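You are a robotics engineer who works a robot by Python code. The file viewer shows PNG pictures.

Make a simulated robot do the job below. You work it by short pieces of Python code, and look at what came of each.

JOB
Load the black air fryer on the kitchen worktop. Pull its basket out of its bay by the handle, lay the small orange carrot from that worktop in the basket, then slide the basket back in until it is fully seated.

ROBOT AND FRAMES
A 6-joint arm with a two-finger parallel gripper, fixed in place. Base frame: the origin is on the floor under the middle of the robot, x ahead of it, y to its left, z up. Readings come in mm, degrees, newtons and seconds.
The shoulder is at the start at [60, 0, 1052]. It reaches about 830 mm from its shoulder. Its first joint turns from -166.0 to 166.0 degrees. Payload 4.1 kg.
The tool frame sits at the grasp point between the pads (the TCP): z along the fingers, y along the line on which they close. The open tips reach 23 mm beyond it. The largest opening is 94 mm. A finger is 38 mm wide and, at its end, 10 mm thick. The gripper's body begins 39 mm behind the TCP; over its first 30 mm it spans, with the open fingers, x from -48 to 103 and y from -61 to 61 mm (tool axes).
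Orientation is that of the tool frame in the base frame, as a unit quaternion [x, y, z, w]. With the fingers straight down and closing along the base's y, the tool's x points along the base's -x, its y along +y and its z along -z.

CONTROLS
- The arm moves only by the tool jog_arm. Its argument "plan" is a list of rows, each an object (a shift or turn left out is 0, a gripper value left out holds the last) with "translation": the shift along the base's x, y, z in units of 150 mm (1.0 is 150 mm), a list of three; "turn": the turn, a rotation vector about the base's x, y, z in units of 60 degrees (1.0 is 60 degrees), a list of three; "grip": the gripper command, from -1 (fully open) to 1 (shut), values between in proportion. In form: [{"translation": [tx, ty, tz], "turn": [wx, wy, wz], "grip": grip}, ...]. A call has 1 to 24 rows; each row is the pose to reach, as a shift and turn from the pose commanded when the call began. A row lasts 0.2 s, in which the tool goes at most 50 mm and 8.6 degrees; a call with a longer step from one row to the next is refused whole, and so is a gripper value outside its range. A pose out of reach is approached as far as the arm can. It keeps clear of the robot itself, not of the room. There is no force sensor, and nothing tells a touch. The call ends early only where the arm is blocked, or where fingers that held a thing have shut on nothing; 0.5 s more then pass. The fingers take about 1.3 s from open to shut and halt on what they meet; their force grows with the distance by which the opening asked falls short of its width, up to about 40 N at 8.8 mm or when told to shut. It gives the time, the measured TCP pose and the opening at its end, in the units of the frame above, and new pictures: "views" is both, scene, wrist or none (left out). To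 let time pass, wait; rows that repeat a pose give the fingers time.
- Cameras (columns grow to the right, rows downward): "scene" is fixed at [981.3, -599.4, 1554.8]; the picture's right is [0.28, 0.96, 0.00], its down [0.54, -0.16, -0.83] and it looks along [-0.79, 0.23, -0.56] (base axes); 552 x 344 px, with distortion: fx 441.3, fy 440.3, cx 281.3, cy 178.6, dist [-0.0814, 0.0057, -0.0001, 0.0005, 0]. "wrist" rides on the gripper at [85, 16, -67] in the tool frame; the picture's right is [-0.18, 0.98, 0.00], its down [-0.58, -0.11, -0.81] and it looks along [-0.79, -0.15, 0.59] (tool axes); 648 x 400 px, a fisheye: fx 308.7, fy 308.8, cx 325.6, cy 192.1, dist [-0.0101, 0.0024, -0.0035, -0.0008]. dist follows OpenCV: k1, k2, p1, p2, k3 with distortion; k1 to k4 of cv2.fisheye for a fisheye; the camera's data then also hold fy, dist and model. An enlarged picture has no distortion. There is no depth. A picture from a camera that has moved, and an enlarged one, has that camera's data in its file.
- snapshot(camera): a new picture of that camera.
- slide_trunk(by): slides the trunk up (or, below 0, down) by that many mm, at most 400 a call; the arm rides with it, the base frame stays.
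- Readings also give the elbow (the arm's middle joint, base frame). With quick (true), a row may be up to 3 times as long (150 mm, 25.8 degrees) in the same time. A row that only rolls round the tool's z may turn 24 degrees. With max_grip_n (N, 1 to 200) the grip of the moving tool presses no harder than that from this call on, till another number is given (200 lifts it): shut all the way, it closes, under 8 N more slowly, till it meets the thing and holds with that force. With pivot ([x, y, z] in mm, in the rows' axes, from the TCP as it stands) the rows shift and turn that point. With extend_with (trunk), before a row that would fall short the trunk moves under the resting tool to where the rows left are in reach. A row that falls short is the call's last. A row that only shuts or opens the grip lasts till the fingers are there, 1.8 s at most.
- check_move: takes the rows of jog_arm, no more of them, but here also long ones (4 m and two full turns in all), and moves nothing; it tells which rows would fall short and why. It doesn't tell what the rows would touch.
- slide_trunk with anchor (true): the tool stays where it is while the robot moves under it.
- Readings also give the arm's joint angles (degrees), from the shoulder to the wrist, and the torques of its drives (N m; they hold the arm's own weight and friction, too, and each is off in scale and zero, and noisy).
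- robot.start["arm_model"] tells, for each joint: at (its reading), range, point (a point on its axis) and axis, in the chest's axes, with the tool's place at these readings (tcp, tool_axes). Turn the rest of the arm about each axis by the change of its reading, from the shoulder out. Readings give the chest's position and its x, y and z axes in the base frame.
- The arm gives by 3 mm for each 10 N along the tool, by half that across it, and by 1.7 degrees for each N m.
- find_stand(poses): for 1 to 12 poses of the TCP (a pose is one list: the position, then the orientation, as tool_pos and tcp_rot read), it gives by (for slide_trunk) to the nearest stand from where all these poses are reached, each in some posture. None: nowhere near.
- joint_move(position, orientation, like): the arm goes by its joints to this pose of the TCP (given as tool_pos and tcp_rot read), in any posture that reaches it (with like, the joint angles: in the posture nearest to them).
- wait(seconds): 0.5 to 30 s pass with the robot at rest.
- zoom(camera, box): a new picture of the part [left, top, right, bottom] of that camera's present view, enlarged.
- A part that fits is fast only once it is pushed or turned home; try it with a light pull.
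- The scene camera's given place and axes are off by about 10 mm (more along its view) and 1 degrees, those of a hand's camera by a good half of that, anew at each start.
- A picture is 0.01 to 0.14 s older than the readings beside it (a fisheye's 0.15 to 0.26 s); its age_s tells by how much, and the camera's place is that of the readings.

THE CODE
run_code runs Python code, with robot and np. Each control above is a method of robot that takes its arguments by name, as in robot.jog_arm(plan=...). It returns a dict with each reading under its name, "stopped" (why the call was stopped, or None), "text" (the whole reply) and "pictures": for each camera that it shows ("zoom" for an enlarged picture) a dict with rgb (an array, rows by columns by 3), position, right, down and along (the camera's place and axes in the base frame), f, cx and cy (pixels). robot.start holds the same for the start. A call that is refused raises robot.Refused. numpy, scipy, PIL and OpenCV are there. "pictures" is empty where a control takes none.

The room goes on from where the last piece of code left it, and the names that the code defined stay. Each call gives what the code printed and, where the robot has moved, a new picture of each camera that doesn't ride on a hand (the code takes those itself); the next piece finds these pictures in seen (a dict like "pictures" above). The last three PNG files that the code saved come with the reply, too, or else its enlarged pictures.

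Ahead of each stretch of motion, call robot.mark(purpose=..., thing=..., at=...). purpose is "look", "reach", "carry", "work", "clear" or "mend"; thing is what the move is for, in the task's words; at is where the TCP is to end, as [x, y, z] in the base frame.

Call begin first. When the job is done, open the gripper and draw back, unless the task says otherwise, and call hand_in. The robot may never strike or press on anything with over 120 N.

Request:
begin()

```text
The code runs in /workdir/runs/start0.
time: 0.0
tool_pos: [175.8, -393.1, 1225.9]
tcp_rot: [0.001, 1.0, 0.0, 0.0]
width: 94.2
joint angles: [73.5, 6.8, 0.0, 81.5, 0.0, 91.6, -73.5]
joint torques: [-0.15, -11.06, -0.07, -7.93, -0.07, -0.13, -0.06]
elbow: [79.4, -69.5, 1357.6]
trunk travel left (down, up): [-482.0, 108.0]
chest position: [-1.0, -0.1, 1051.6]
chest axes: [[1.0, 0.0, 0.0], [0.0, 1.0, 0.0], [0.0, 0.0, 1.0]]
at 0 s; pictures: scene
```

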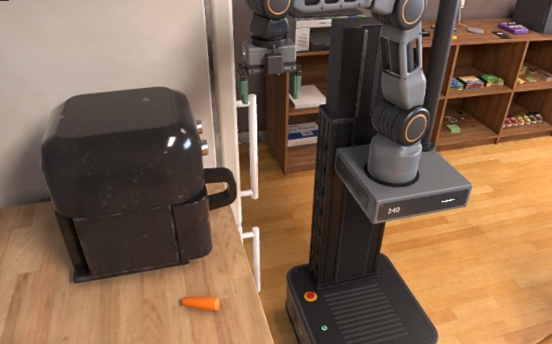

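```python
import numpy as np, cv2
from PIL import Image
s=robot.start
print(s['text'])
for k,v in s.items():
    if k not in('pictures','text'): print(k,v)
p=s['pictures']['scene']
print({k:v for k,v in p.items() if k!='rgb'})
w=robot.snapshot(camera='wrist')
pw=w['pictures']['wrist']
print({k:v for k,v in pw.items() if k!='rgb'})
Image.fromarray(pw['rgb']).resize((1296,800),Image.LANCZOS).save('w0.png')
Image.fromarray(p['rgb']).resize((1656,1032),Image.LANCZOS).save('s0.png')
z=robot.zoom(camera='scene',box=[150,130,270,270])
pz=z['pictures']['zoom']
print({k:v for k,v in pz.items() if k!='rgb'},pz['rgb'].shape)
Image.fromarray(pz['rgb']).save('z0.png')
```

```text
time: 0.0
tool_pos: [175.8, -393.1, 1225.9]
tcp_rot: [0.001, 1.0, 0.0, 0.0]
width: 94.2
joint angles: [73.5, 6.8, 0.0, 81.5, 0.0, 91.6, -73.5]
joint torques: [-0.15, -11.06, -0.07, -7.93, -0.07, -0.13, -0.06]
elbow: [79.4, -69.5, 1357.6]
trunk travel left (down, up): [-482.0, 108.0]
chest position: [-1.0, -0.1, 1051.6]
chest axes: [[1.0, 0.0, 0.0], [0.0, 1.0, 0.0], [0.0, 0.0, 1.0]]
stopped None
time 0.0
tool_pos [175.8, -393.1, 1225.9]
tcp_rot [0.001, 1.0, 0.0, 0.0]
width 94.2
joint angles [73.5, 6.8, 0.0, 81.5, 0.0, 91.6, -73.5]
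joint torques [-0.15, -11.06, -0.07, -7.93, -0.07, -0.13, -0.06]
elbow [79.4, -69.5, 1357.6]
trunk travel left (down, up) [-482.0, 108.0]
chest position [-1.0, -0.1, 1051.6]
chest axes [[1.0, 0.0, 0.0], [0.0, 1.0, 0.0], [0.0, 0.0, 1.0]]
arm_model {'at': [73.54, 6.84, 0.0, 81.54, 0.01, 91.61, -73.52], 'range': [[-164.0, 164.0], [-84.0, 118.0], [0.0, 0.0], [2.0, 147.0], [-164.0, 164.0], [-115.0, 115.0], [-172.0, 172.0]], 'point': [[60.0, 0.0, -160.8], [60.0, 0.0, 0.1], [63.2, -10.7, 93.0], [80.8, -70.1, 305.7], [111.0, -172.5, 345.0], [175.9, -392.1, 351.4], [175.9, -392.1, 281.4]], 'axis': [[0.0, 0.0, -1.0], [0.959, 0.2833, 0.0], [0.0, 0.0, 0.0], [0.959, 0.2833, 0.0], [0.2832, -0.9587, 0.0283], [0.959, 0.2833, 0.0], [0.0001, -0.0001, -1.0]], 'slides': [False, False, False, False, False, False, False], 'tcp': [175.9, -392.1, 174.4], 'tool_axes': [[-1.0, 0.0004, -0.0001], [0.0004, 1.0, -0.0001], [0.0001, -0.0001, -1.0]]}
{'position': array([ 981.3, -599.4, 1554.8]), 'right': array([0.2825, 0.9593, 0.    ]), 'down': array([ 0.5399, -0.159 , -0.8266]), 'along': array([-0.7929,  0.2335, -0.5629]), 'f': 441.3, 'cx': 281.3, 'cy': 178.6, 'fy': 440.3, 'dist': array([-0.0814,  0.0057, -0.0001,  0.0005,  0.    ]), 'model': 'radial', 'age_s': 0.032}
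{'position': array([  92. , -378.2, 1292.6]), 'right': array([0.1833, 0.983 , 0.0011]), 'down': array([ 0.5818, -0.1094,  0.8059]), 'along': array([ 0.7924, -0.1472, -0.592 ]), 'f': 308.7, 'cx': 325.6, 'cy': 192.1, 'fy': 308.8, 'dist': array([-0.0101,  0.0024, -0.0035, -0.0008]), 'model': 'fisheye', 'age_s': 0.163}
{'position': array([ 981.3, -599.4, 1554.8]), 'right': array([0.2825, 0.9593, 0.    ]), 'down': array([ 0.5399, -0.159 , -0.8266]), 'along': array([-0.7929,  0.2335, -0.5629]), 'f': 1078.6, 'cx': 452.1, 'cy': 120.0, 'age_s': 0.032} (347, 552, 3)
at 0 s; pictures: w0.png, s0.png, z0.png
```

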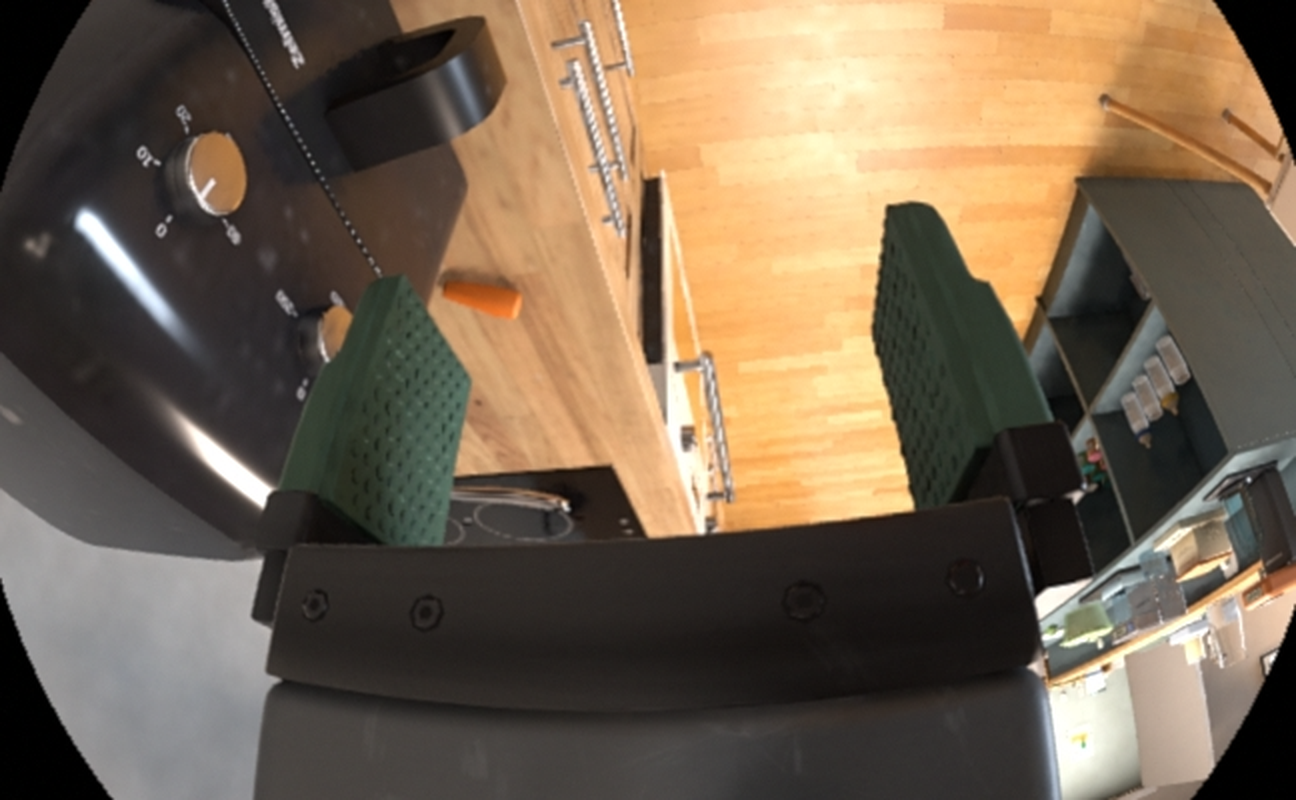

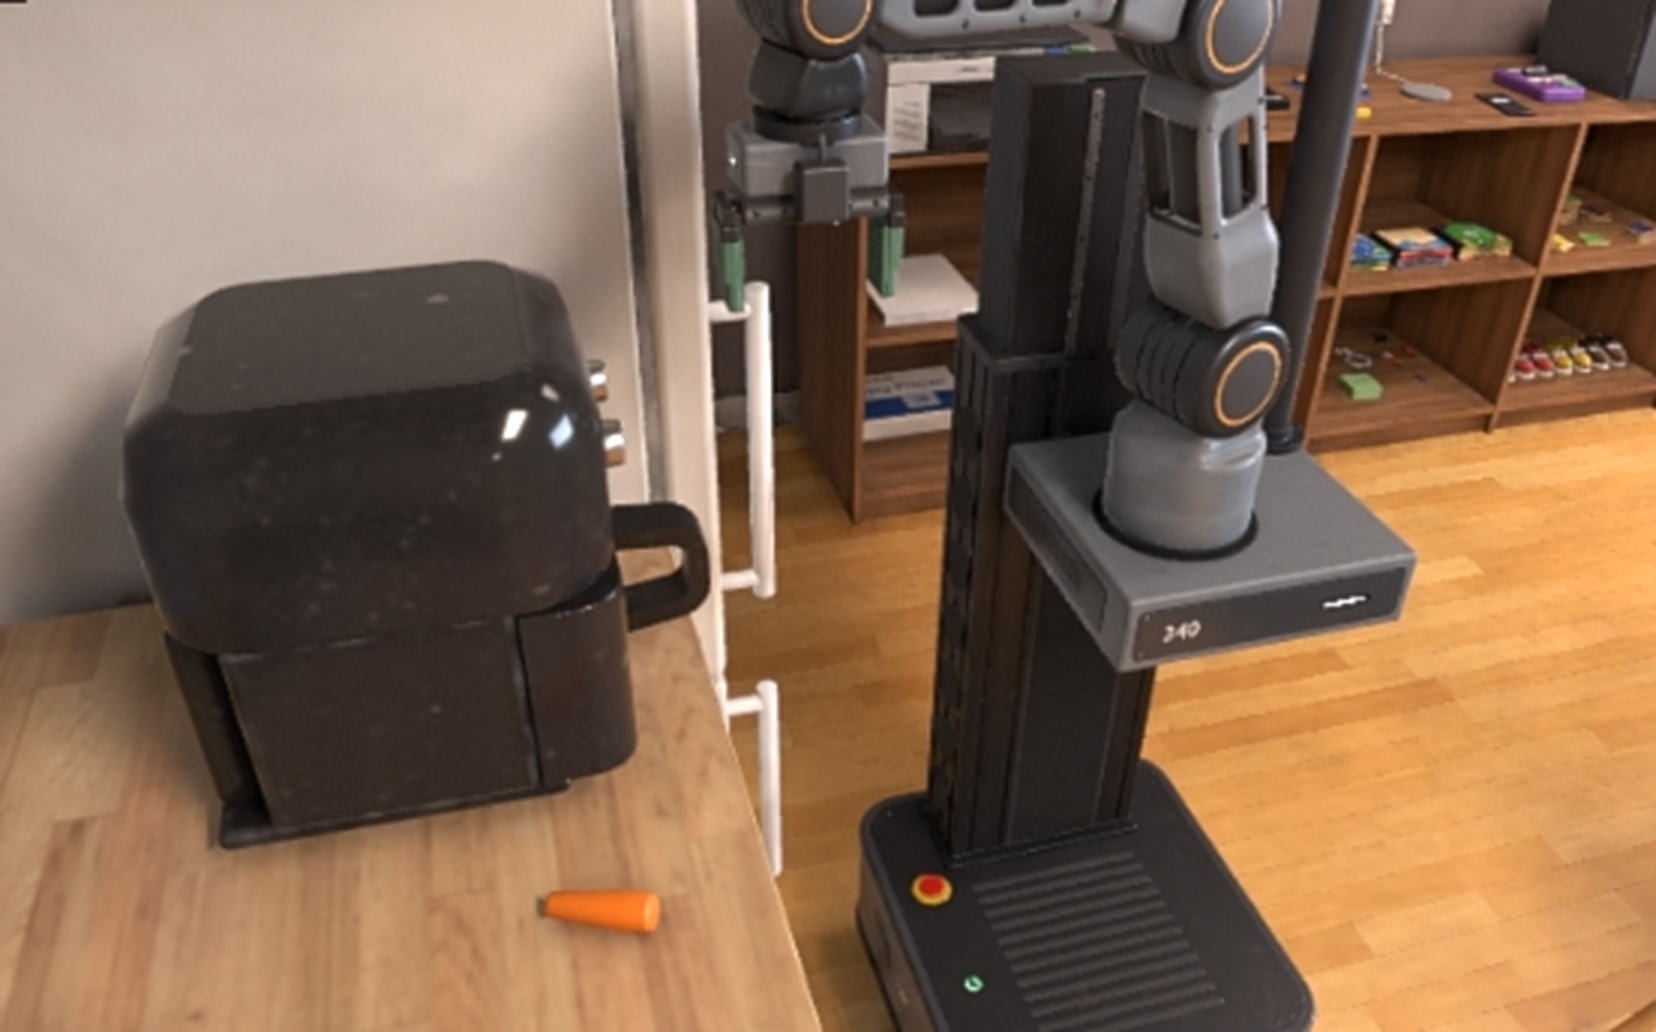

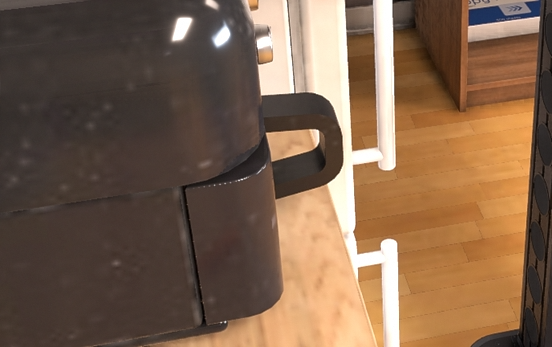

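```python
from scipy.spatial.transform import Rotation as R
def ray(p,u,v):
    if p.get('model')=='fisheye':
        K=np.array([[p['f'],0,p['cx']],[0,p['fy'],p['cy']],[0,0,1.]])
        xd=np.array([(u-p['cx'])/p['f'],(v-p['cy'])/p['fy']]); td=np.linalg.norm(xd); t=td
        k=p['dist']
        for i in range(30): t=td/(1+k[0]*t**2+k[1]*t**4+k[2]*t**6+k[3]*t**8)
        d=np.r_[xd/max(td,1e-9)*np.sin(t),np.cos(t)]
    elif p.get('model')=='radial':
        K=np.array([[p['f'],0,p['cx']],[0,p['fy'],p['cy']],[0,0,1.]])
        x=cv2.undistortPoints(np.array([[[u,v]]],float),K,np.array(p['dist']))[0,0]; d=np.r_[x,1]
    else:
        d=np.array([(u-p['cx'])/p['f'],(v-p['cy'])/p.get('fy',p['f']),1])
    D=d[0]*p['right']+d[1]*p['down']+d[2]*p['along']
    return np.array(p['position'],float),D/np.linalg.norm(D)
def proj(p,X):
    X=np.array(X,float)-p['position']; c=np.array([X@p['right'],X@p['down'],X@p['along']])
    if p.get('model')=='fisheye':
        r=np.hypot(c[0],c[1]); t=np.arctan2(r,c[2]);k=p['dist']; td=t*(1+k[0]*t**2+k[1]*t**4+k[2]*t**6+k[3]*t**8)
        return np.array([p['cx']+p['f']*td*c[0]/r,p['cy']+p['fy']*td*c[1]/r])
    x,y=c[:2]/c[2]
    if p.get('model')=='radial':
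        k1,k2,p1,p2,k3=p['dist'];r2=x*x+y*y;s=1+k1*r2+k2*r2**2+k3*r2**3
        x,y=x*s+2*p1*x*y+p2*(r2+2*x*x),y*s+p1*(r2+2*y*y)+2*p2*x*y
    return np.array([p['cx']+p['f']*x,p['cy']+p.get('fy',p['f'])*y])
def tri(*rays):
    A=np.zeros((3,3));b=np.zeros(3)
    for o,d in rays:
        M=np.eye(3)-np.outer(d,d);A+=M;b+=M@o
    X=np.linalg.solve(A,b)
    return X.round(1),[round(float(np.linalg.norm(np.cross(X-o,d))),1) for o,d in rays]
def onz(r,z):
    o,d=r;return (o+d*(z-o[2])/d[2]).round(1)
def zoom(cam,box,name=None,sc=2,gam=1.0):
    z=robot.zoom(camera=cam,box=box)['pictures']['zoom']
    if name: save(z,name,sc,gam)
    return z
def save(z,name,sc=2,gam=1.0):
    a=(255*(z['rgb']/255.)**gam).astype(np.uint8)
    Image.fromarray(a).resize((a.shape[1]*sc,a.shape[0]*sc),Image.LANCZOS).save(name)
ps0=p; pw0=pw
zs_h=zoom('scene',[170,110,270,220],'a.png',3,0.6)
zw_h=zoom('wrist',[60,0,270,130],'b.png',2,0.6)
zs_c=zoom('scene',[160,250,260,320],'c.png',2)
for z in (zs_h,zw_h,zs_c): print({k:v for k,v in z.items() if k!='rgb'},z['rgb'].shape)
```

```text
{'position': array([ 981.3, -599.4, 1554.8]), 'right': array([0.2825, 0.9593, 0.    ]), 'down': array([ 0.5399, -0.159 , -0.8266]), 'along': array([-0.7929,  0.2335, -0.5629]), 'f': 1377.8, 'cx': 468.6, 'cy': 216.1, 'age_s': 0.032} (347, 552, 3)
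{'position': array([  92. , -378.2, 1292.6]), 'right': array([0.1833, 0.983 , 0.0011]), 'down': array([ 0.5818, -0.1094,  0.8059]), 'along': array([ 0.7924, -0.1472, -0.592 ]), 'f': 488.7, 'cx': 738.0, 'cy': 641.1, 'age_s': 0.163} (648, 648, 3)
{'position': array([ 981.3, -599.4, 1554.8]), 'right': array([0.2825, 0.9593, 0.    ]), 'down': array([ 0.5399, -0.159 , -0.8266]), 'along': array([-0.7929,  0.2335, -0.5629]), 'f': 2118.1, 'cx': 622.7, 'cy': -344.2, 'age_s': 0.032} (347, 552, 3)
at 0 s; pictures: a.png, b.png, c.png
```

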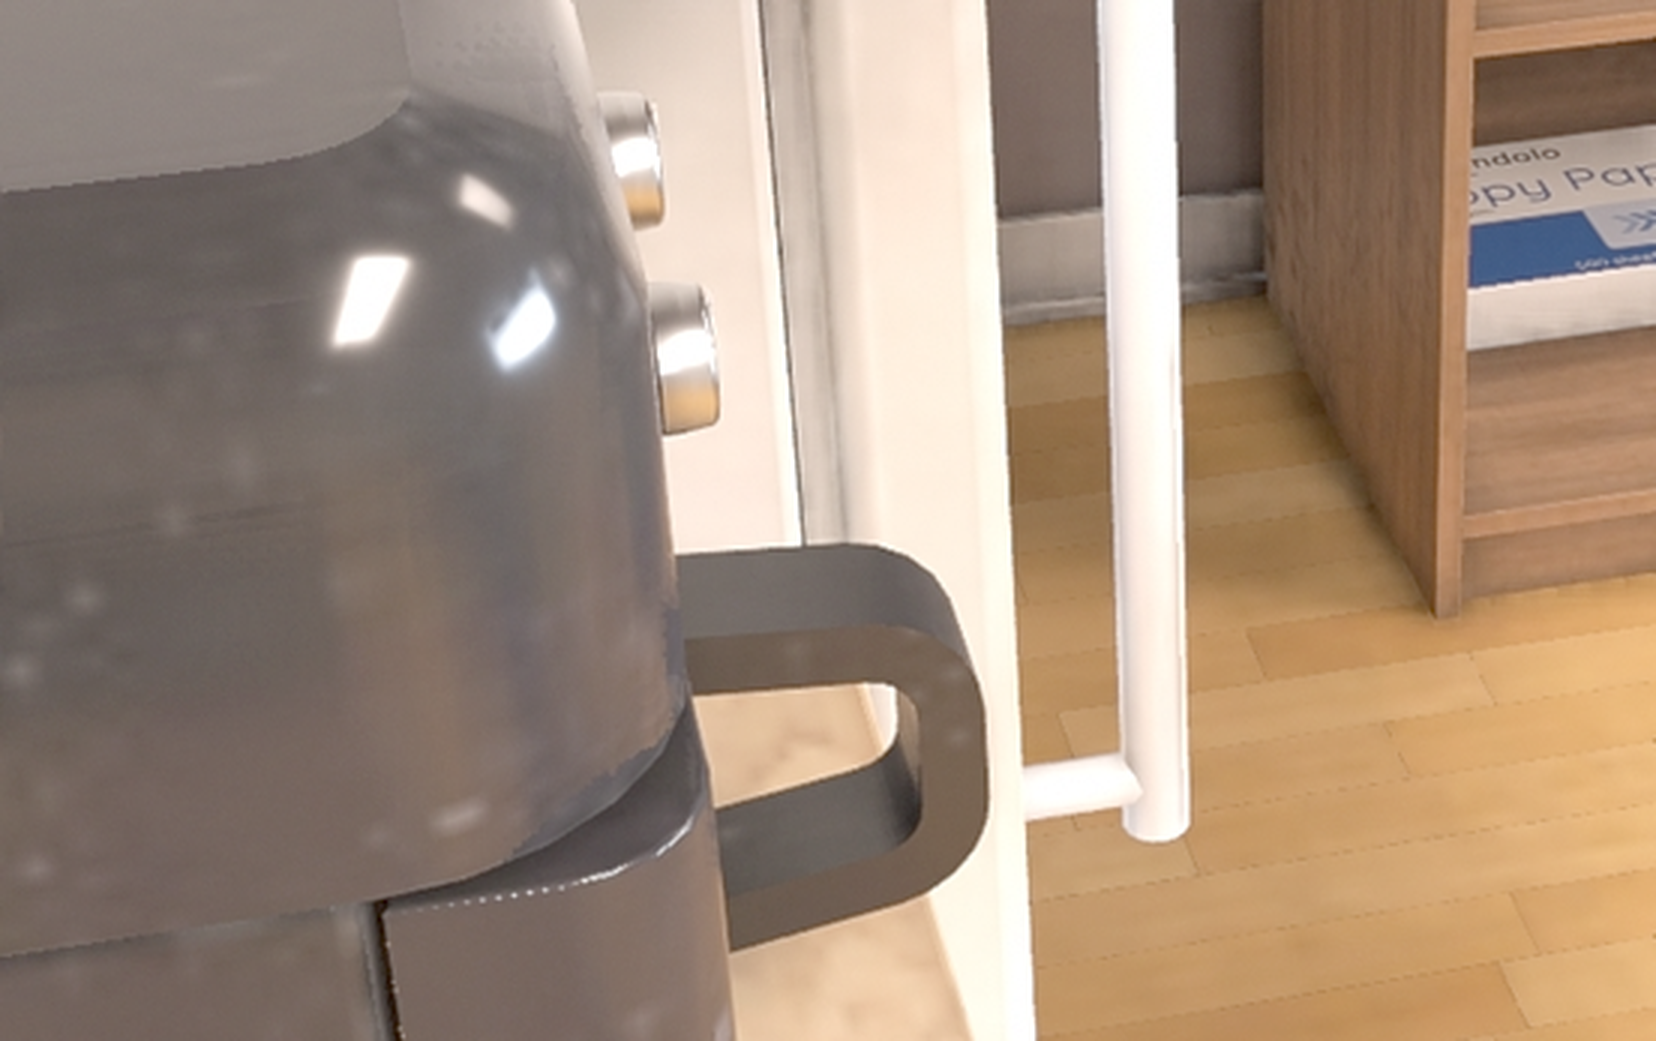

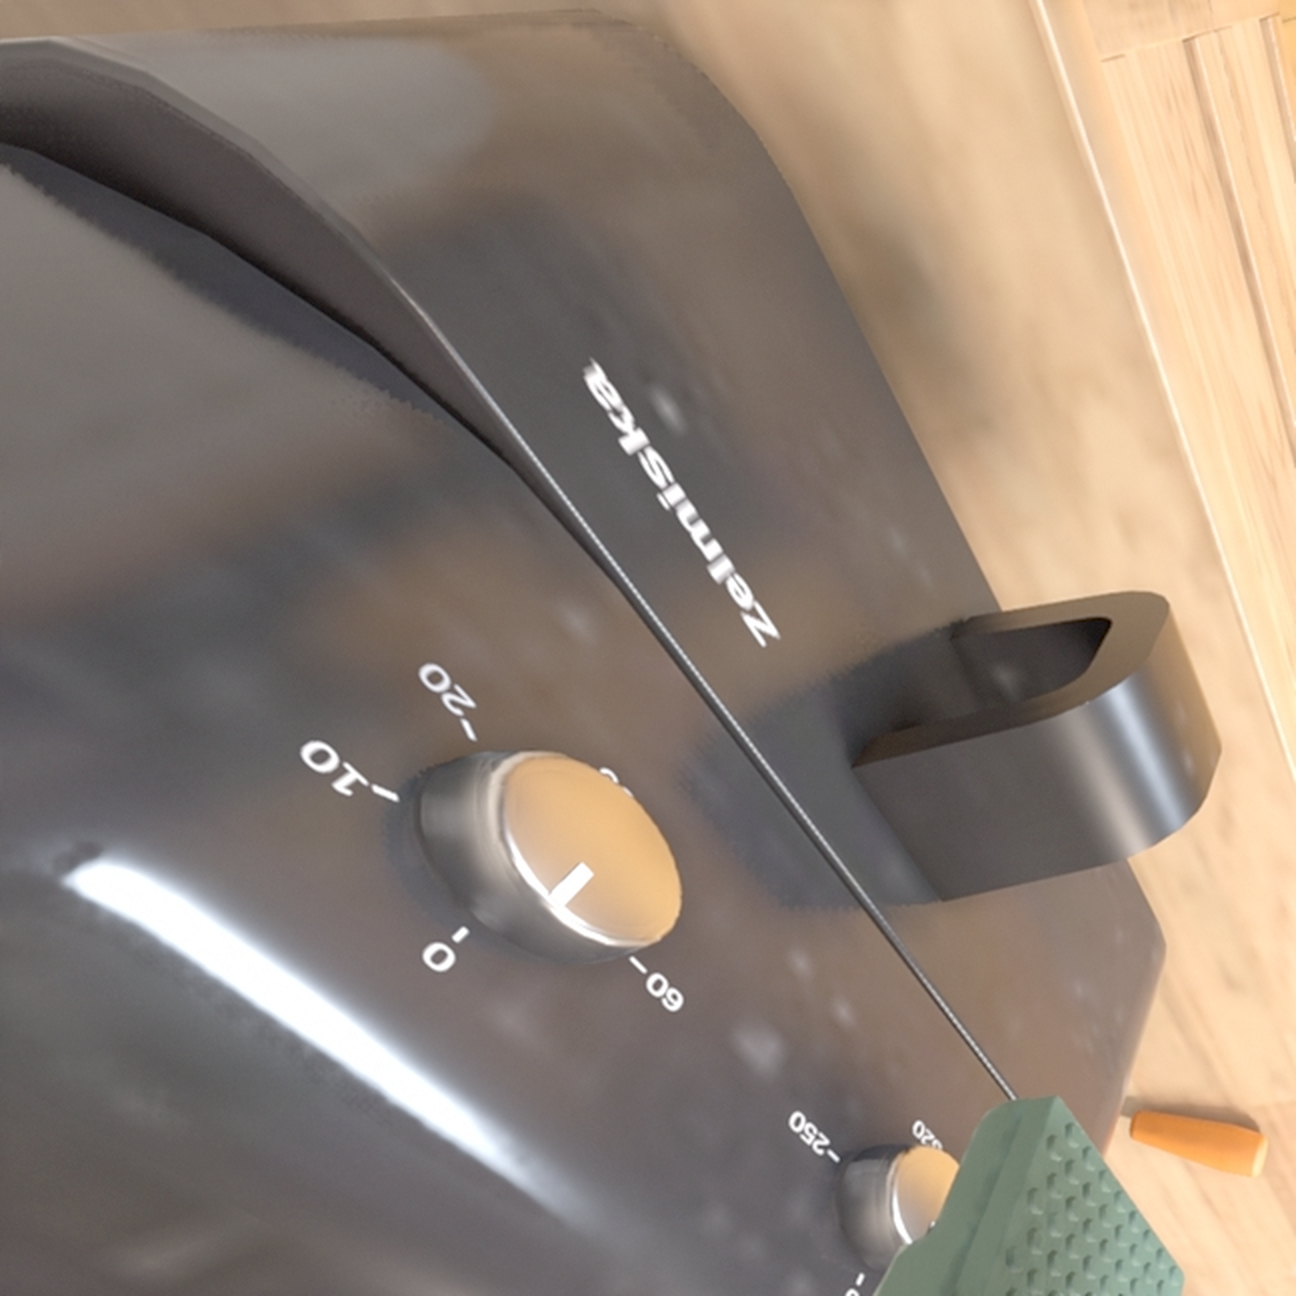

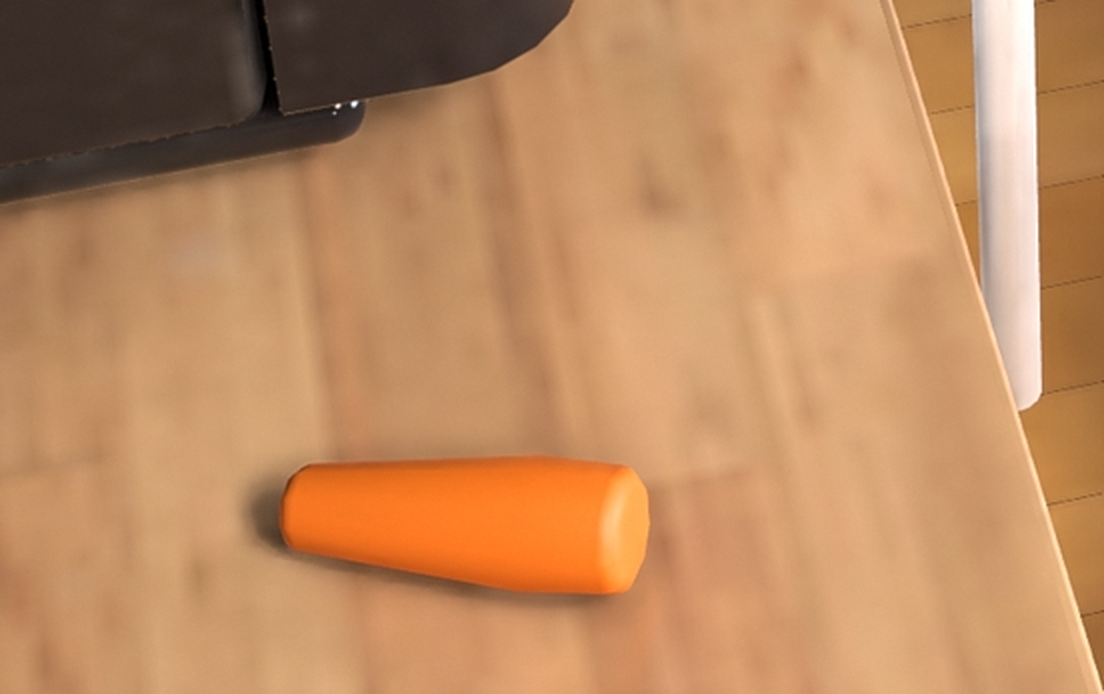

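```python
S=lambda u,v: ray(zs_h,(u+.5)/3-.5,(v+.5)/3-.5)
W=lambda u,v: ray(zw_h,(u+.5)/2-.5,(v+.5)/2-.5)
C=lambda u,v: ray(zs_c,(u+.5)/2-.5,(v+.5)/2-.5)
S0=lambda u,v: ray(ps0,(u+.5)/3-.5,(v+.5)/3-.5)
W0=lambda u,v: ray(pw0,(u+.5)/2-.5,(v+.5)/2-.5)
print('thick',tri(C(628,530),W(1260,1155)))
print('thin',tri(C(285,505),W(1133,1125)))
print('knob1',tri(S(655,160),W(592,848)))
print('knob2',tri(S(710,355),W(930,1195)))
print('tips', proj(ps0,[175.8,-393.1-52,1203])*3,proj(ps0,[175.8,-393.1+52,1203])*3)
zs_g=zoom('scene',[225,40,315,115],'a.png',3,0.7)
zw_c=zoom('wrist',[200,120,290,180],'b.png',2)
zw_h2=zoom('wrist',[150,0,265,95],'c.png',2,0.6)
for z in (zs_g,zw_c,zw_h2): print({k:v for k,v in z.items() if k in('f','cx','cy')},z['rgb'].shape)
```

```text
thick (array([ 447.6, -562.2,  925.6]), [0.4, 0.4])
thin (array([ 418.9, -622.7,  920.2]), [0.3, 0.3])
knob1 (array([ 153.5, -533. , 1135.7]), [6.1, 6.1])
knob2 (array([ 242.6, -534.1, 1134.9]), [5.4, 5.4])
tips [723.73458234 281.53600601] [873.68814961 264.07381199]
{'f': 2002.4, 'cx': 328.0, 'cy': 636.2} (347, 552, 3)
{'f': 1995.0, 'cx': 878.7, 'cy': 615.3} (648, 648, 3)
{'f': 1154.8, 'cx': 885.7, 'cy': 998.9} (648, 648, 3)
at 0 s; pictures: a.png, b.png, c.png
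```

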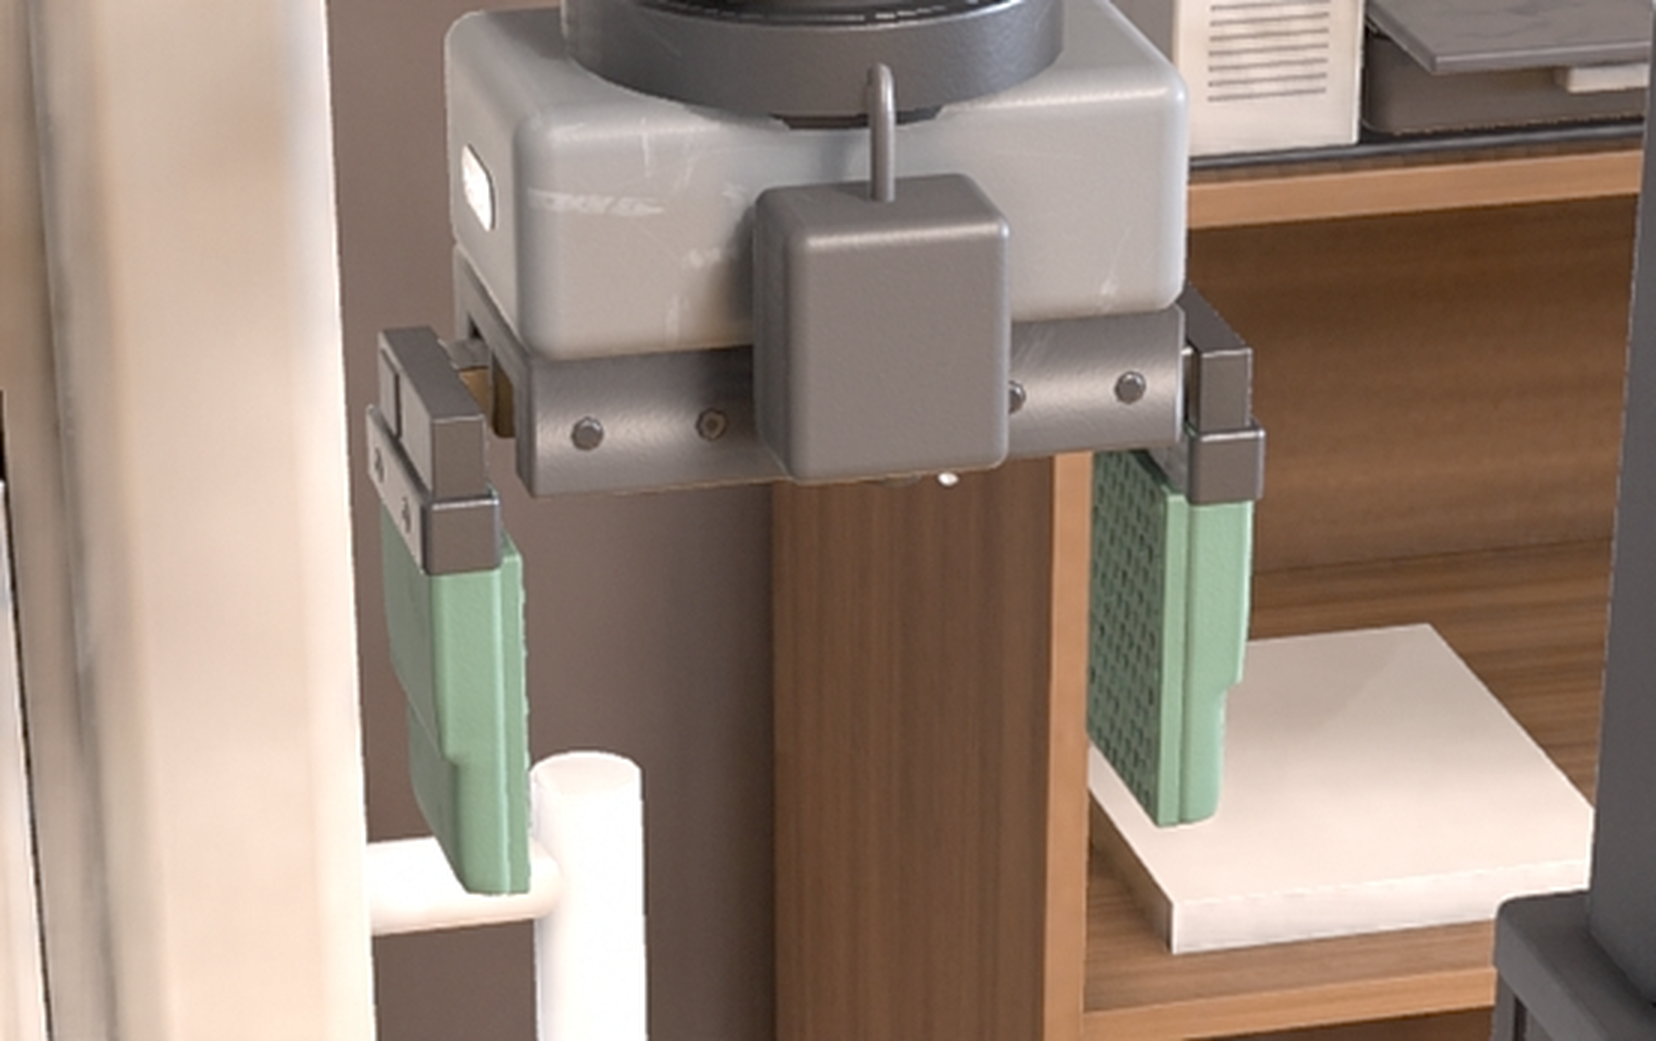

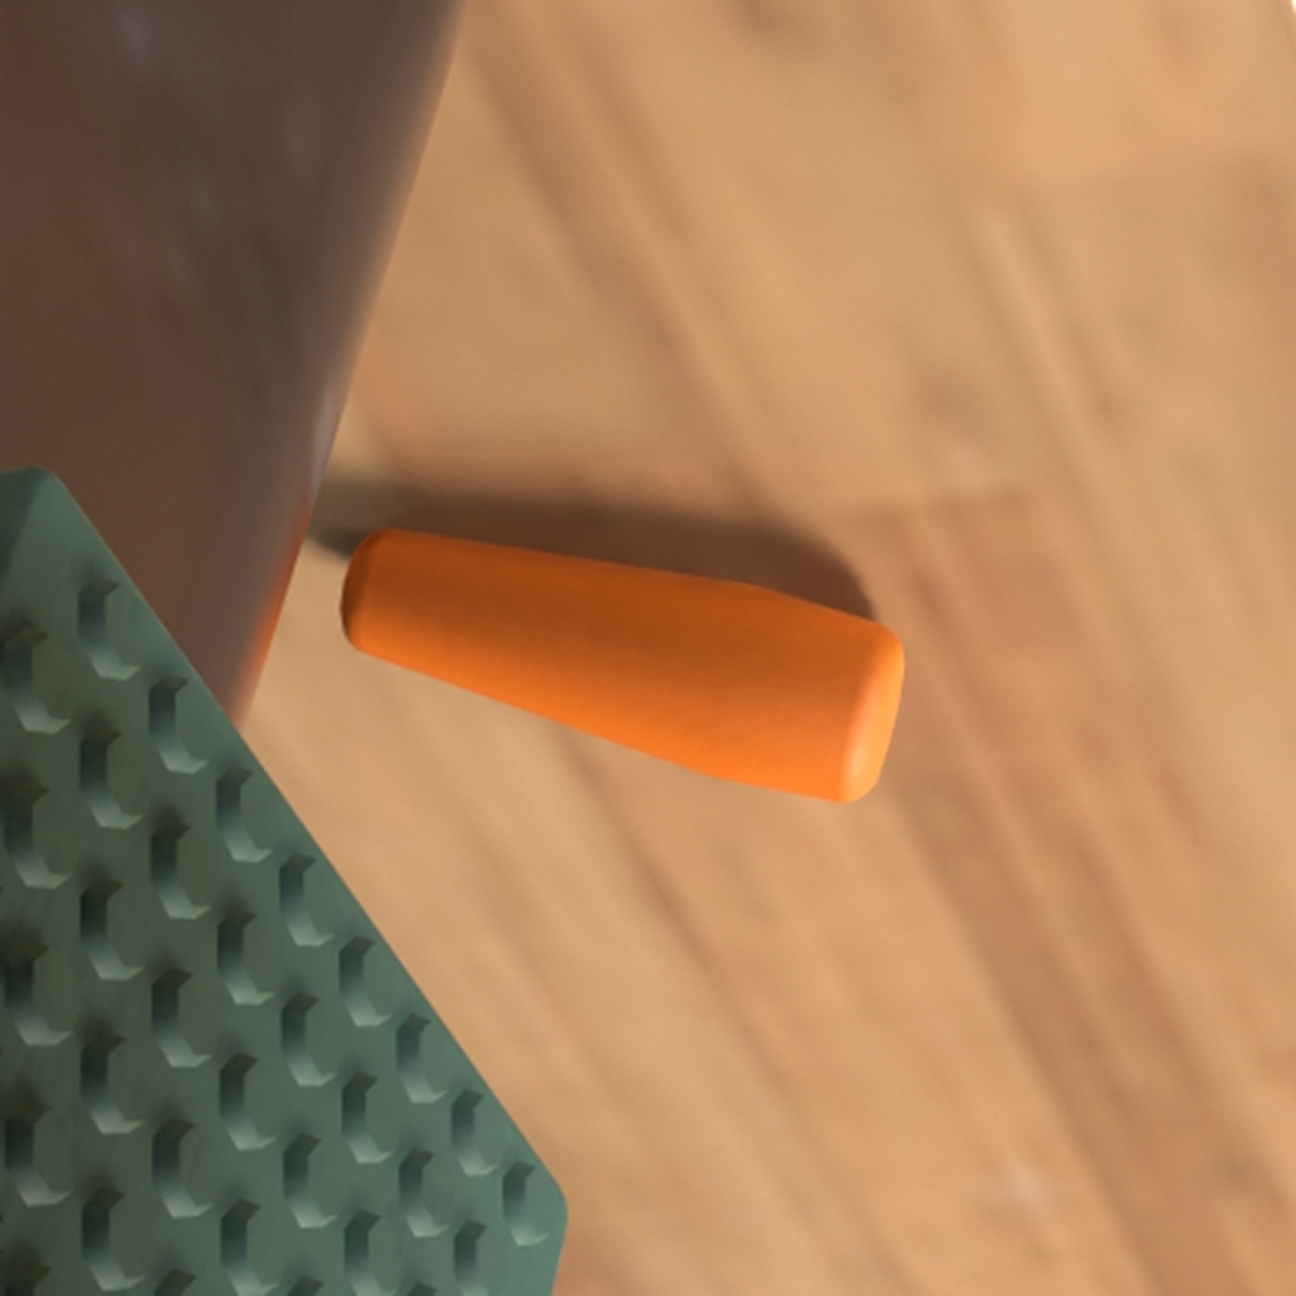

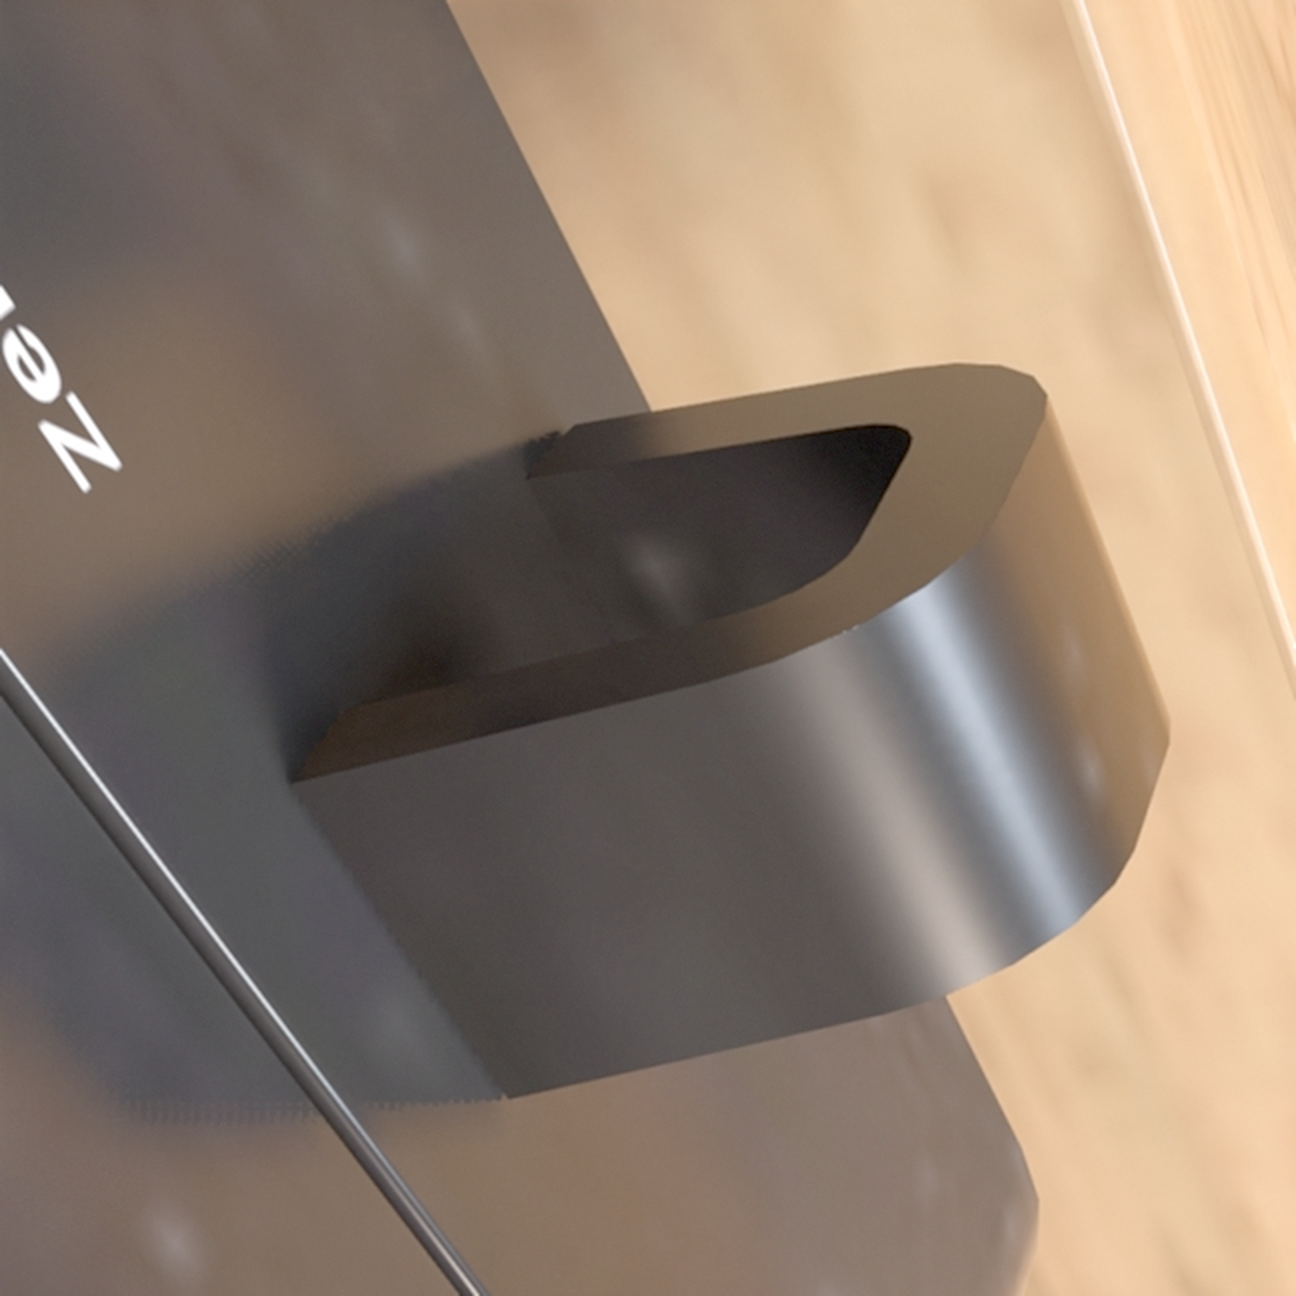

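```python
def P3(z,X,sc): return ((proj(z,X)+.5)*sc-.5).round(1)
print(P3(zs_g,[175.8+19,-393.1-47.1,1202.9],3),(528,890))
print(P3(zs_g,[175.8+19,-393.1+47.1,1202.9],3),(1158,826))
print(P3(zs_g,[175.8-19,-393.1+47.1,1202.9],3),(1087,735))
for sx in(-19,19):
  for sy in (-47.1,47.1): print(sx,sy,P3(pw0,[175.8+sx,-393.1+sy,1202.9],2))
print(P3(zw_c,[175.8+19,-393.1-47.1,1202.9],2),P3(zw_c,[175.8-19,-393.1-47.1,1202.9],2))
W2=lambda u,v: ray(zw_h2,(u+.5)/2-.5,(v+.5)/2-.5)
def hd(a,b): d=b-a; return np.degrees(np.arctan2(d[1],d[0])).round(2)
# headings of horizontal lines
for nm,f,a,b,z in [('basket top edge',W,(440,335),(1012,1095),1070),('basket bottom edge',W,(790,190),(1000,608),925),('handle top near',W2,(293,782),(700,684),1050),('handle top far',W2,(508,1098),(880,1015),1050),('handle root',W2,(293,782),(508,1098),1050),('counter',W,(1036,0),(1295,780),912),('counter scene',C,(885,0),(1100,690),912),('base side scene',S0,(225,848),(560,790),912)]:
    A,B=onz(f(*a),z),onz(f(*b),z);print(nm,A,B,hd(A,B))
```

```text
[499.1 797.1] (528, 890)
[1127.5  722.7] (1158, 826)
[1052.   626.7] (1087, 735)
-19 -47.1 [404.2 244.7]
-19 47.1 [894.8 171.3]
19 -47.1 [475.6 360.9]
19 47.1 [879.  312.5]
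[ 586.  1072.9] [ 30.6 254.3]
basket top edge [  97.5 -553.7 1070. ] [ 268.8 -554.9 1070. ] -0.4
basket bottom edge [  95.3 -554.2  925. ] [ 188.4 -554.5  925. ] -0.18
handle top near [ 179.9 -549.7 1050. ] [ 178.8 -503.1 1050. ] 91.35
handle top far [ 216.5 -550.1 1050. ] [ 214.9 -502.7 1050. ] 91.93
handle root [ 179.9 -549.7 1050. ] [ 216.5 -550.1 1050. ] -0.63
counter [  79.6 -481.2  912. ] [ 265.6 -481.6  912. ] -0.12
counter scene [ 308.8 -483.3  912. ] [ 496.7 -484.4  912. ] -0.34
base side scene [ 308.3 -822.8  912. ] [ 314.1 -604.   912. ] 88.48
at 0 s; pictures: none, as the robot has not moved
```

```python
zw_l=zoom('wrist',[125,120,265,280],'a.png',2,0.7)
zw_r=zoom('wrist',[415,90,555,260],'b.png',2,0.7)
zs_f=zoom('scene',[20,70,260,300],'c.png',3,0.6)
```

```text
at 0 s; pictures: a.png, b.png, c.png
```

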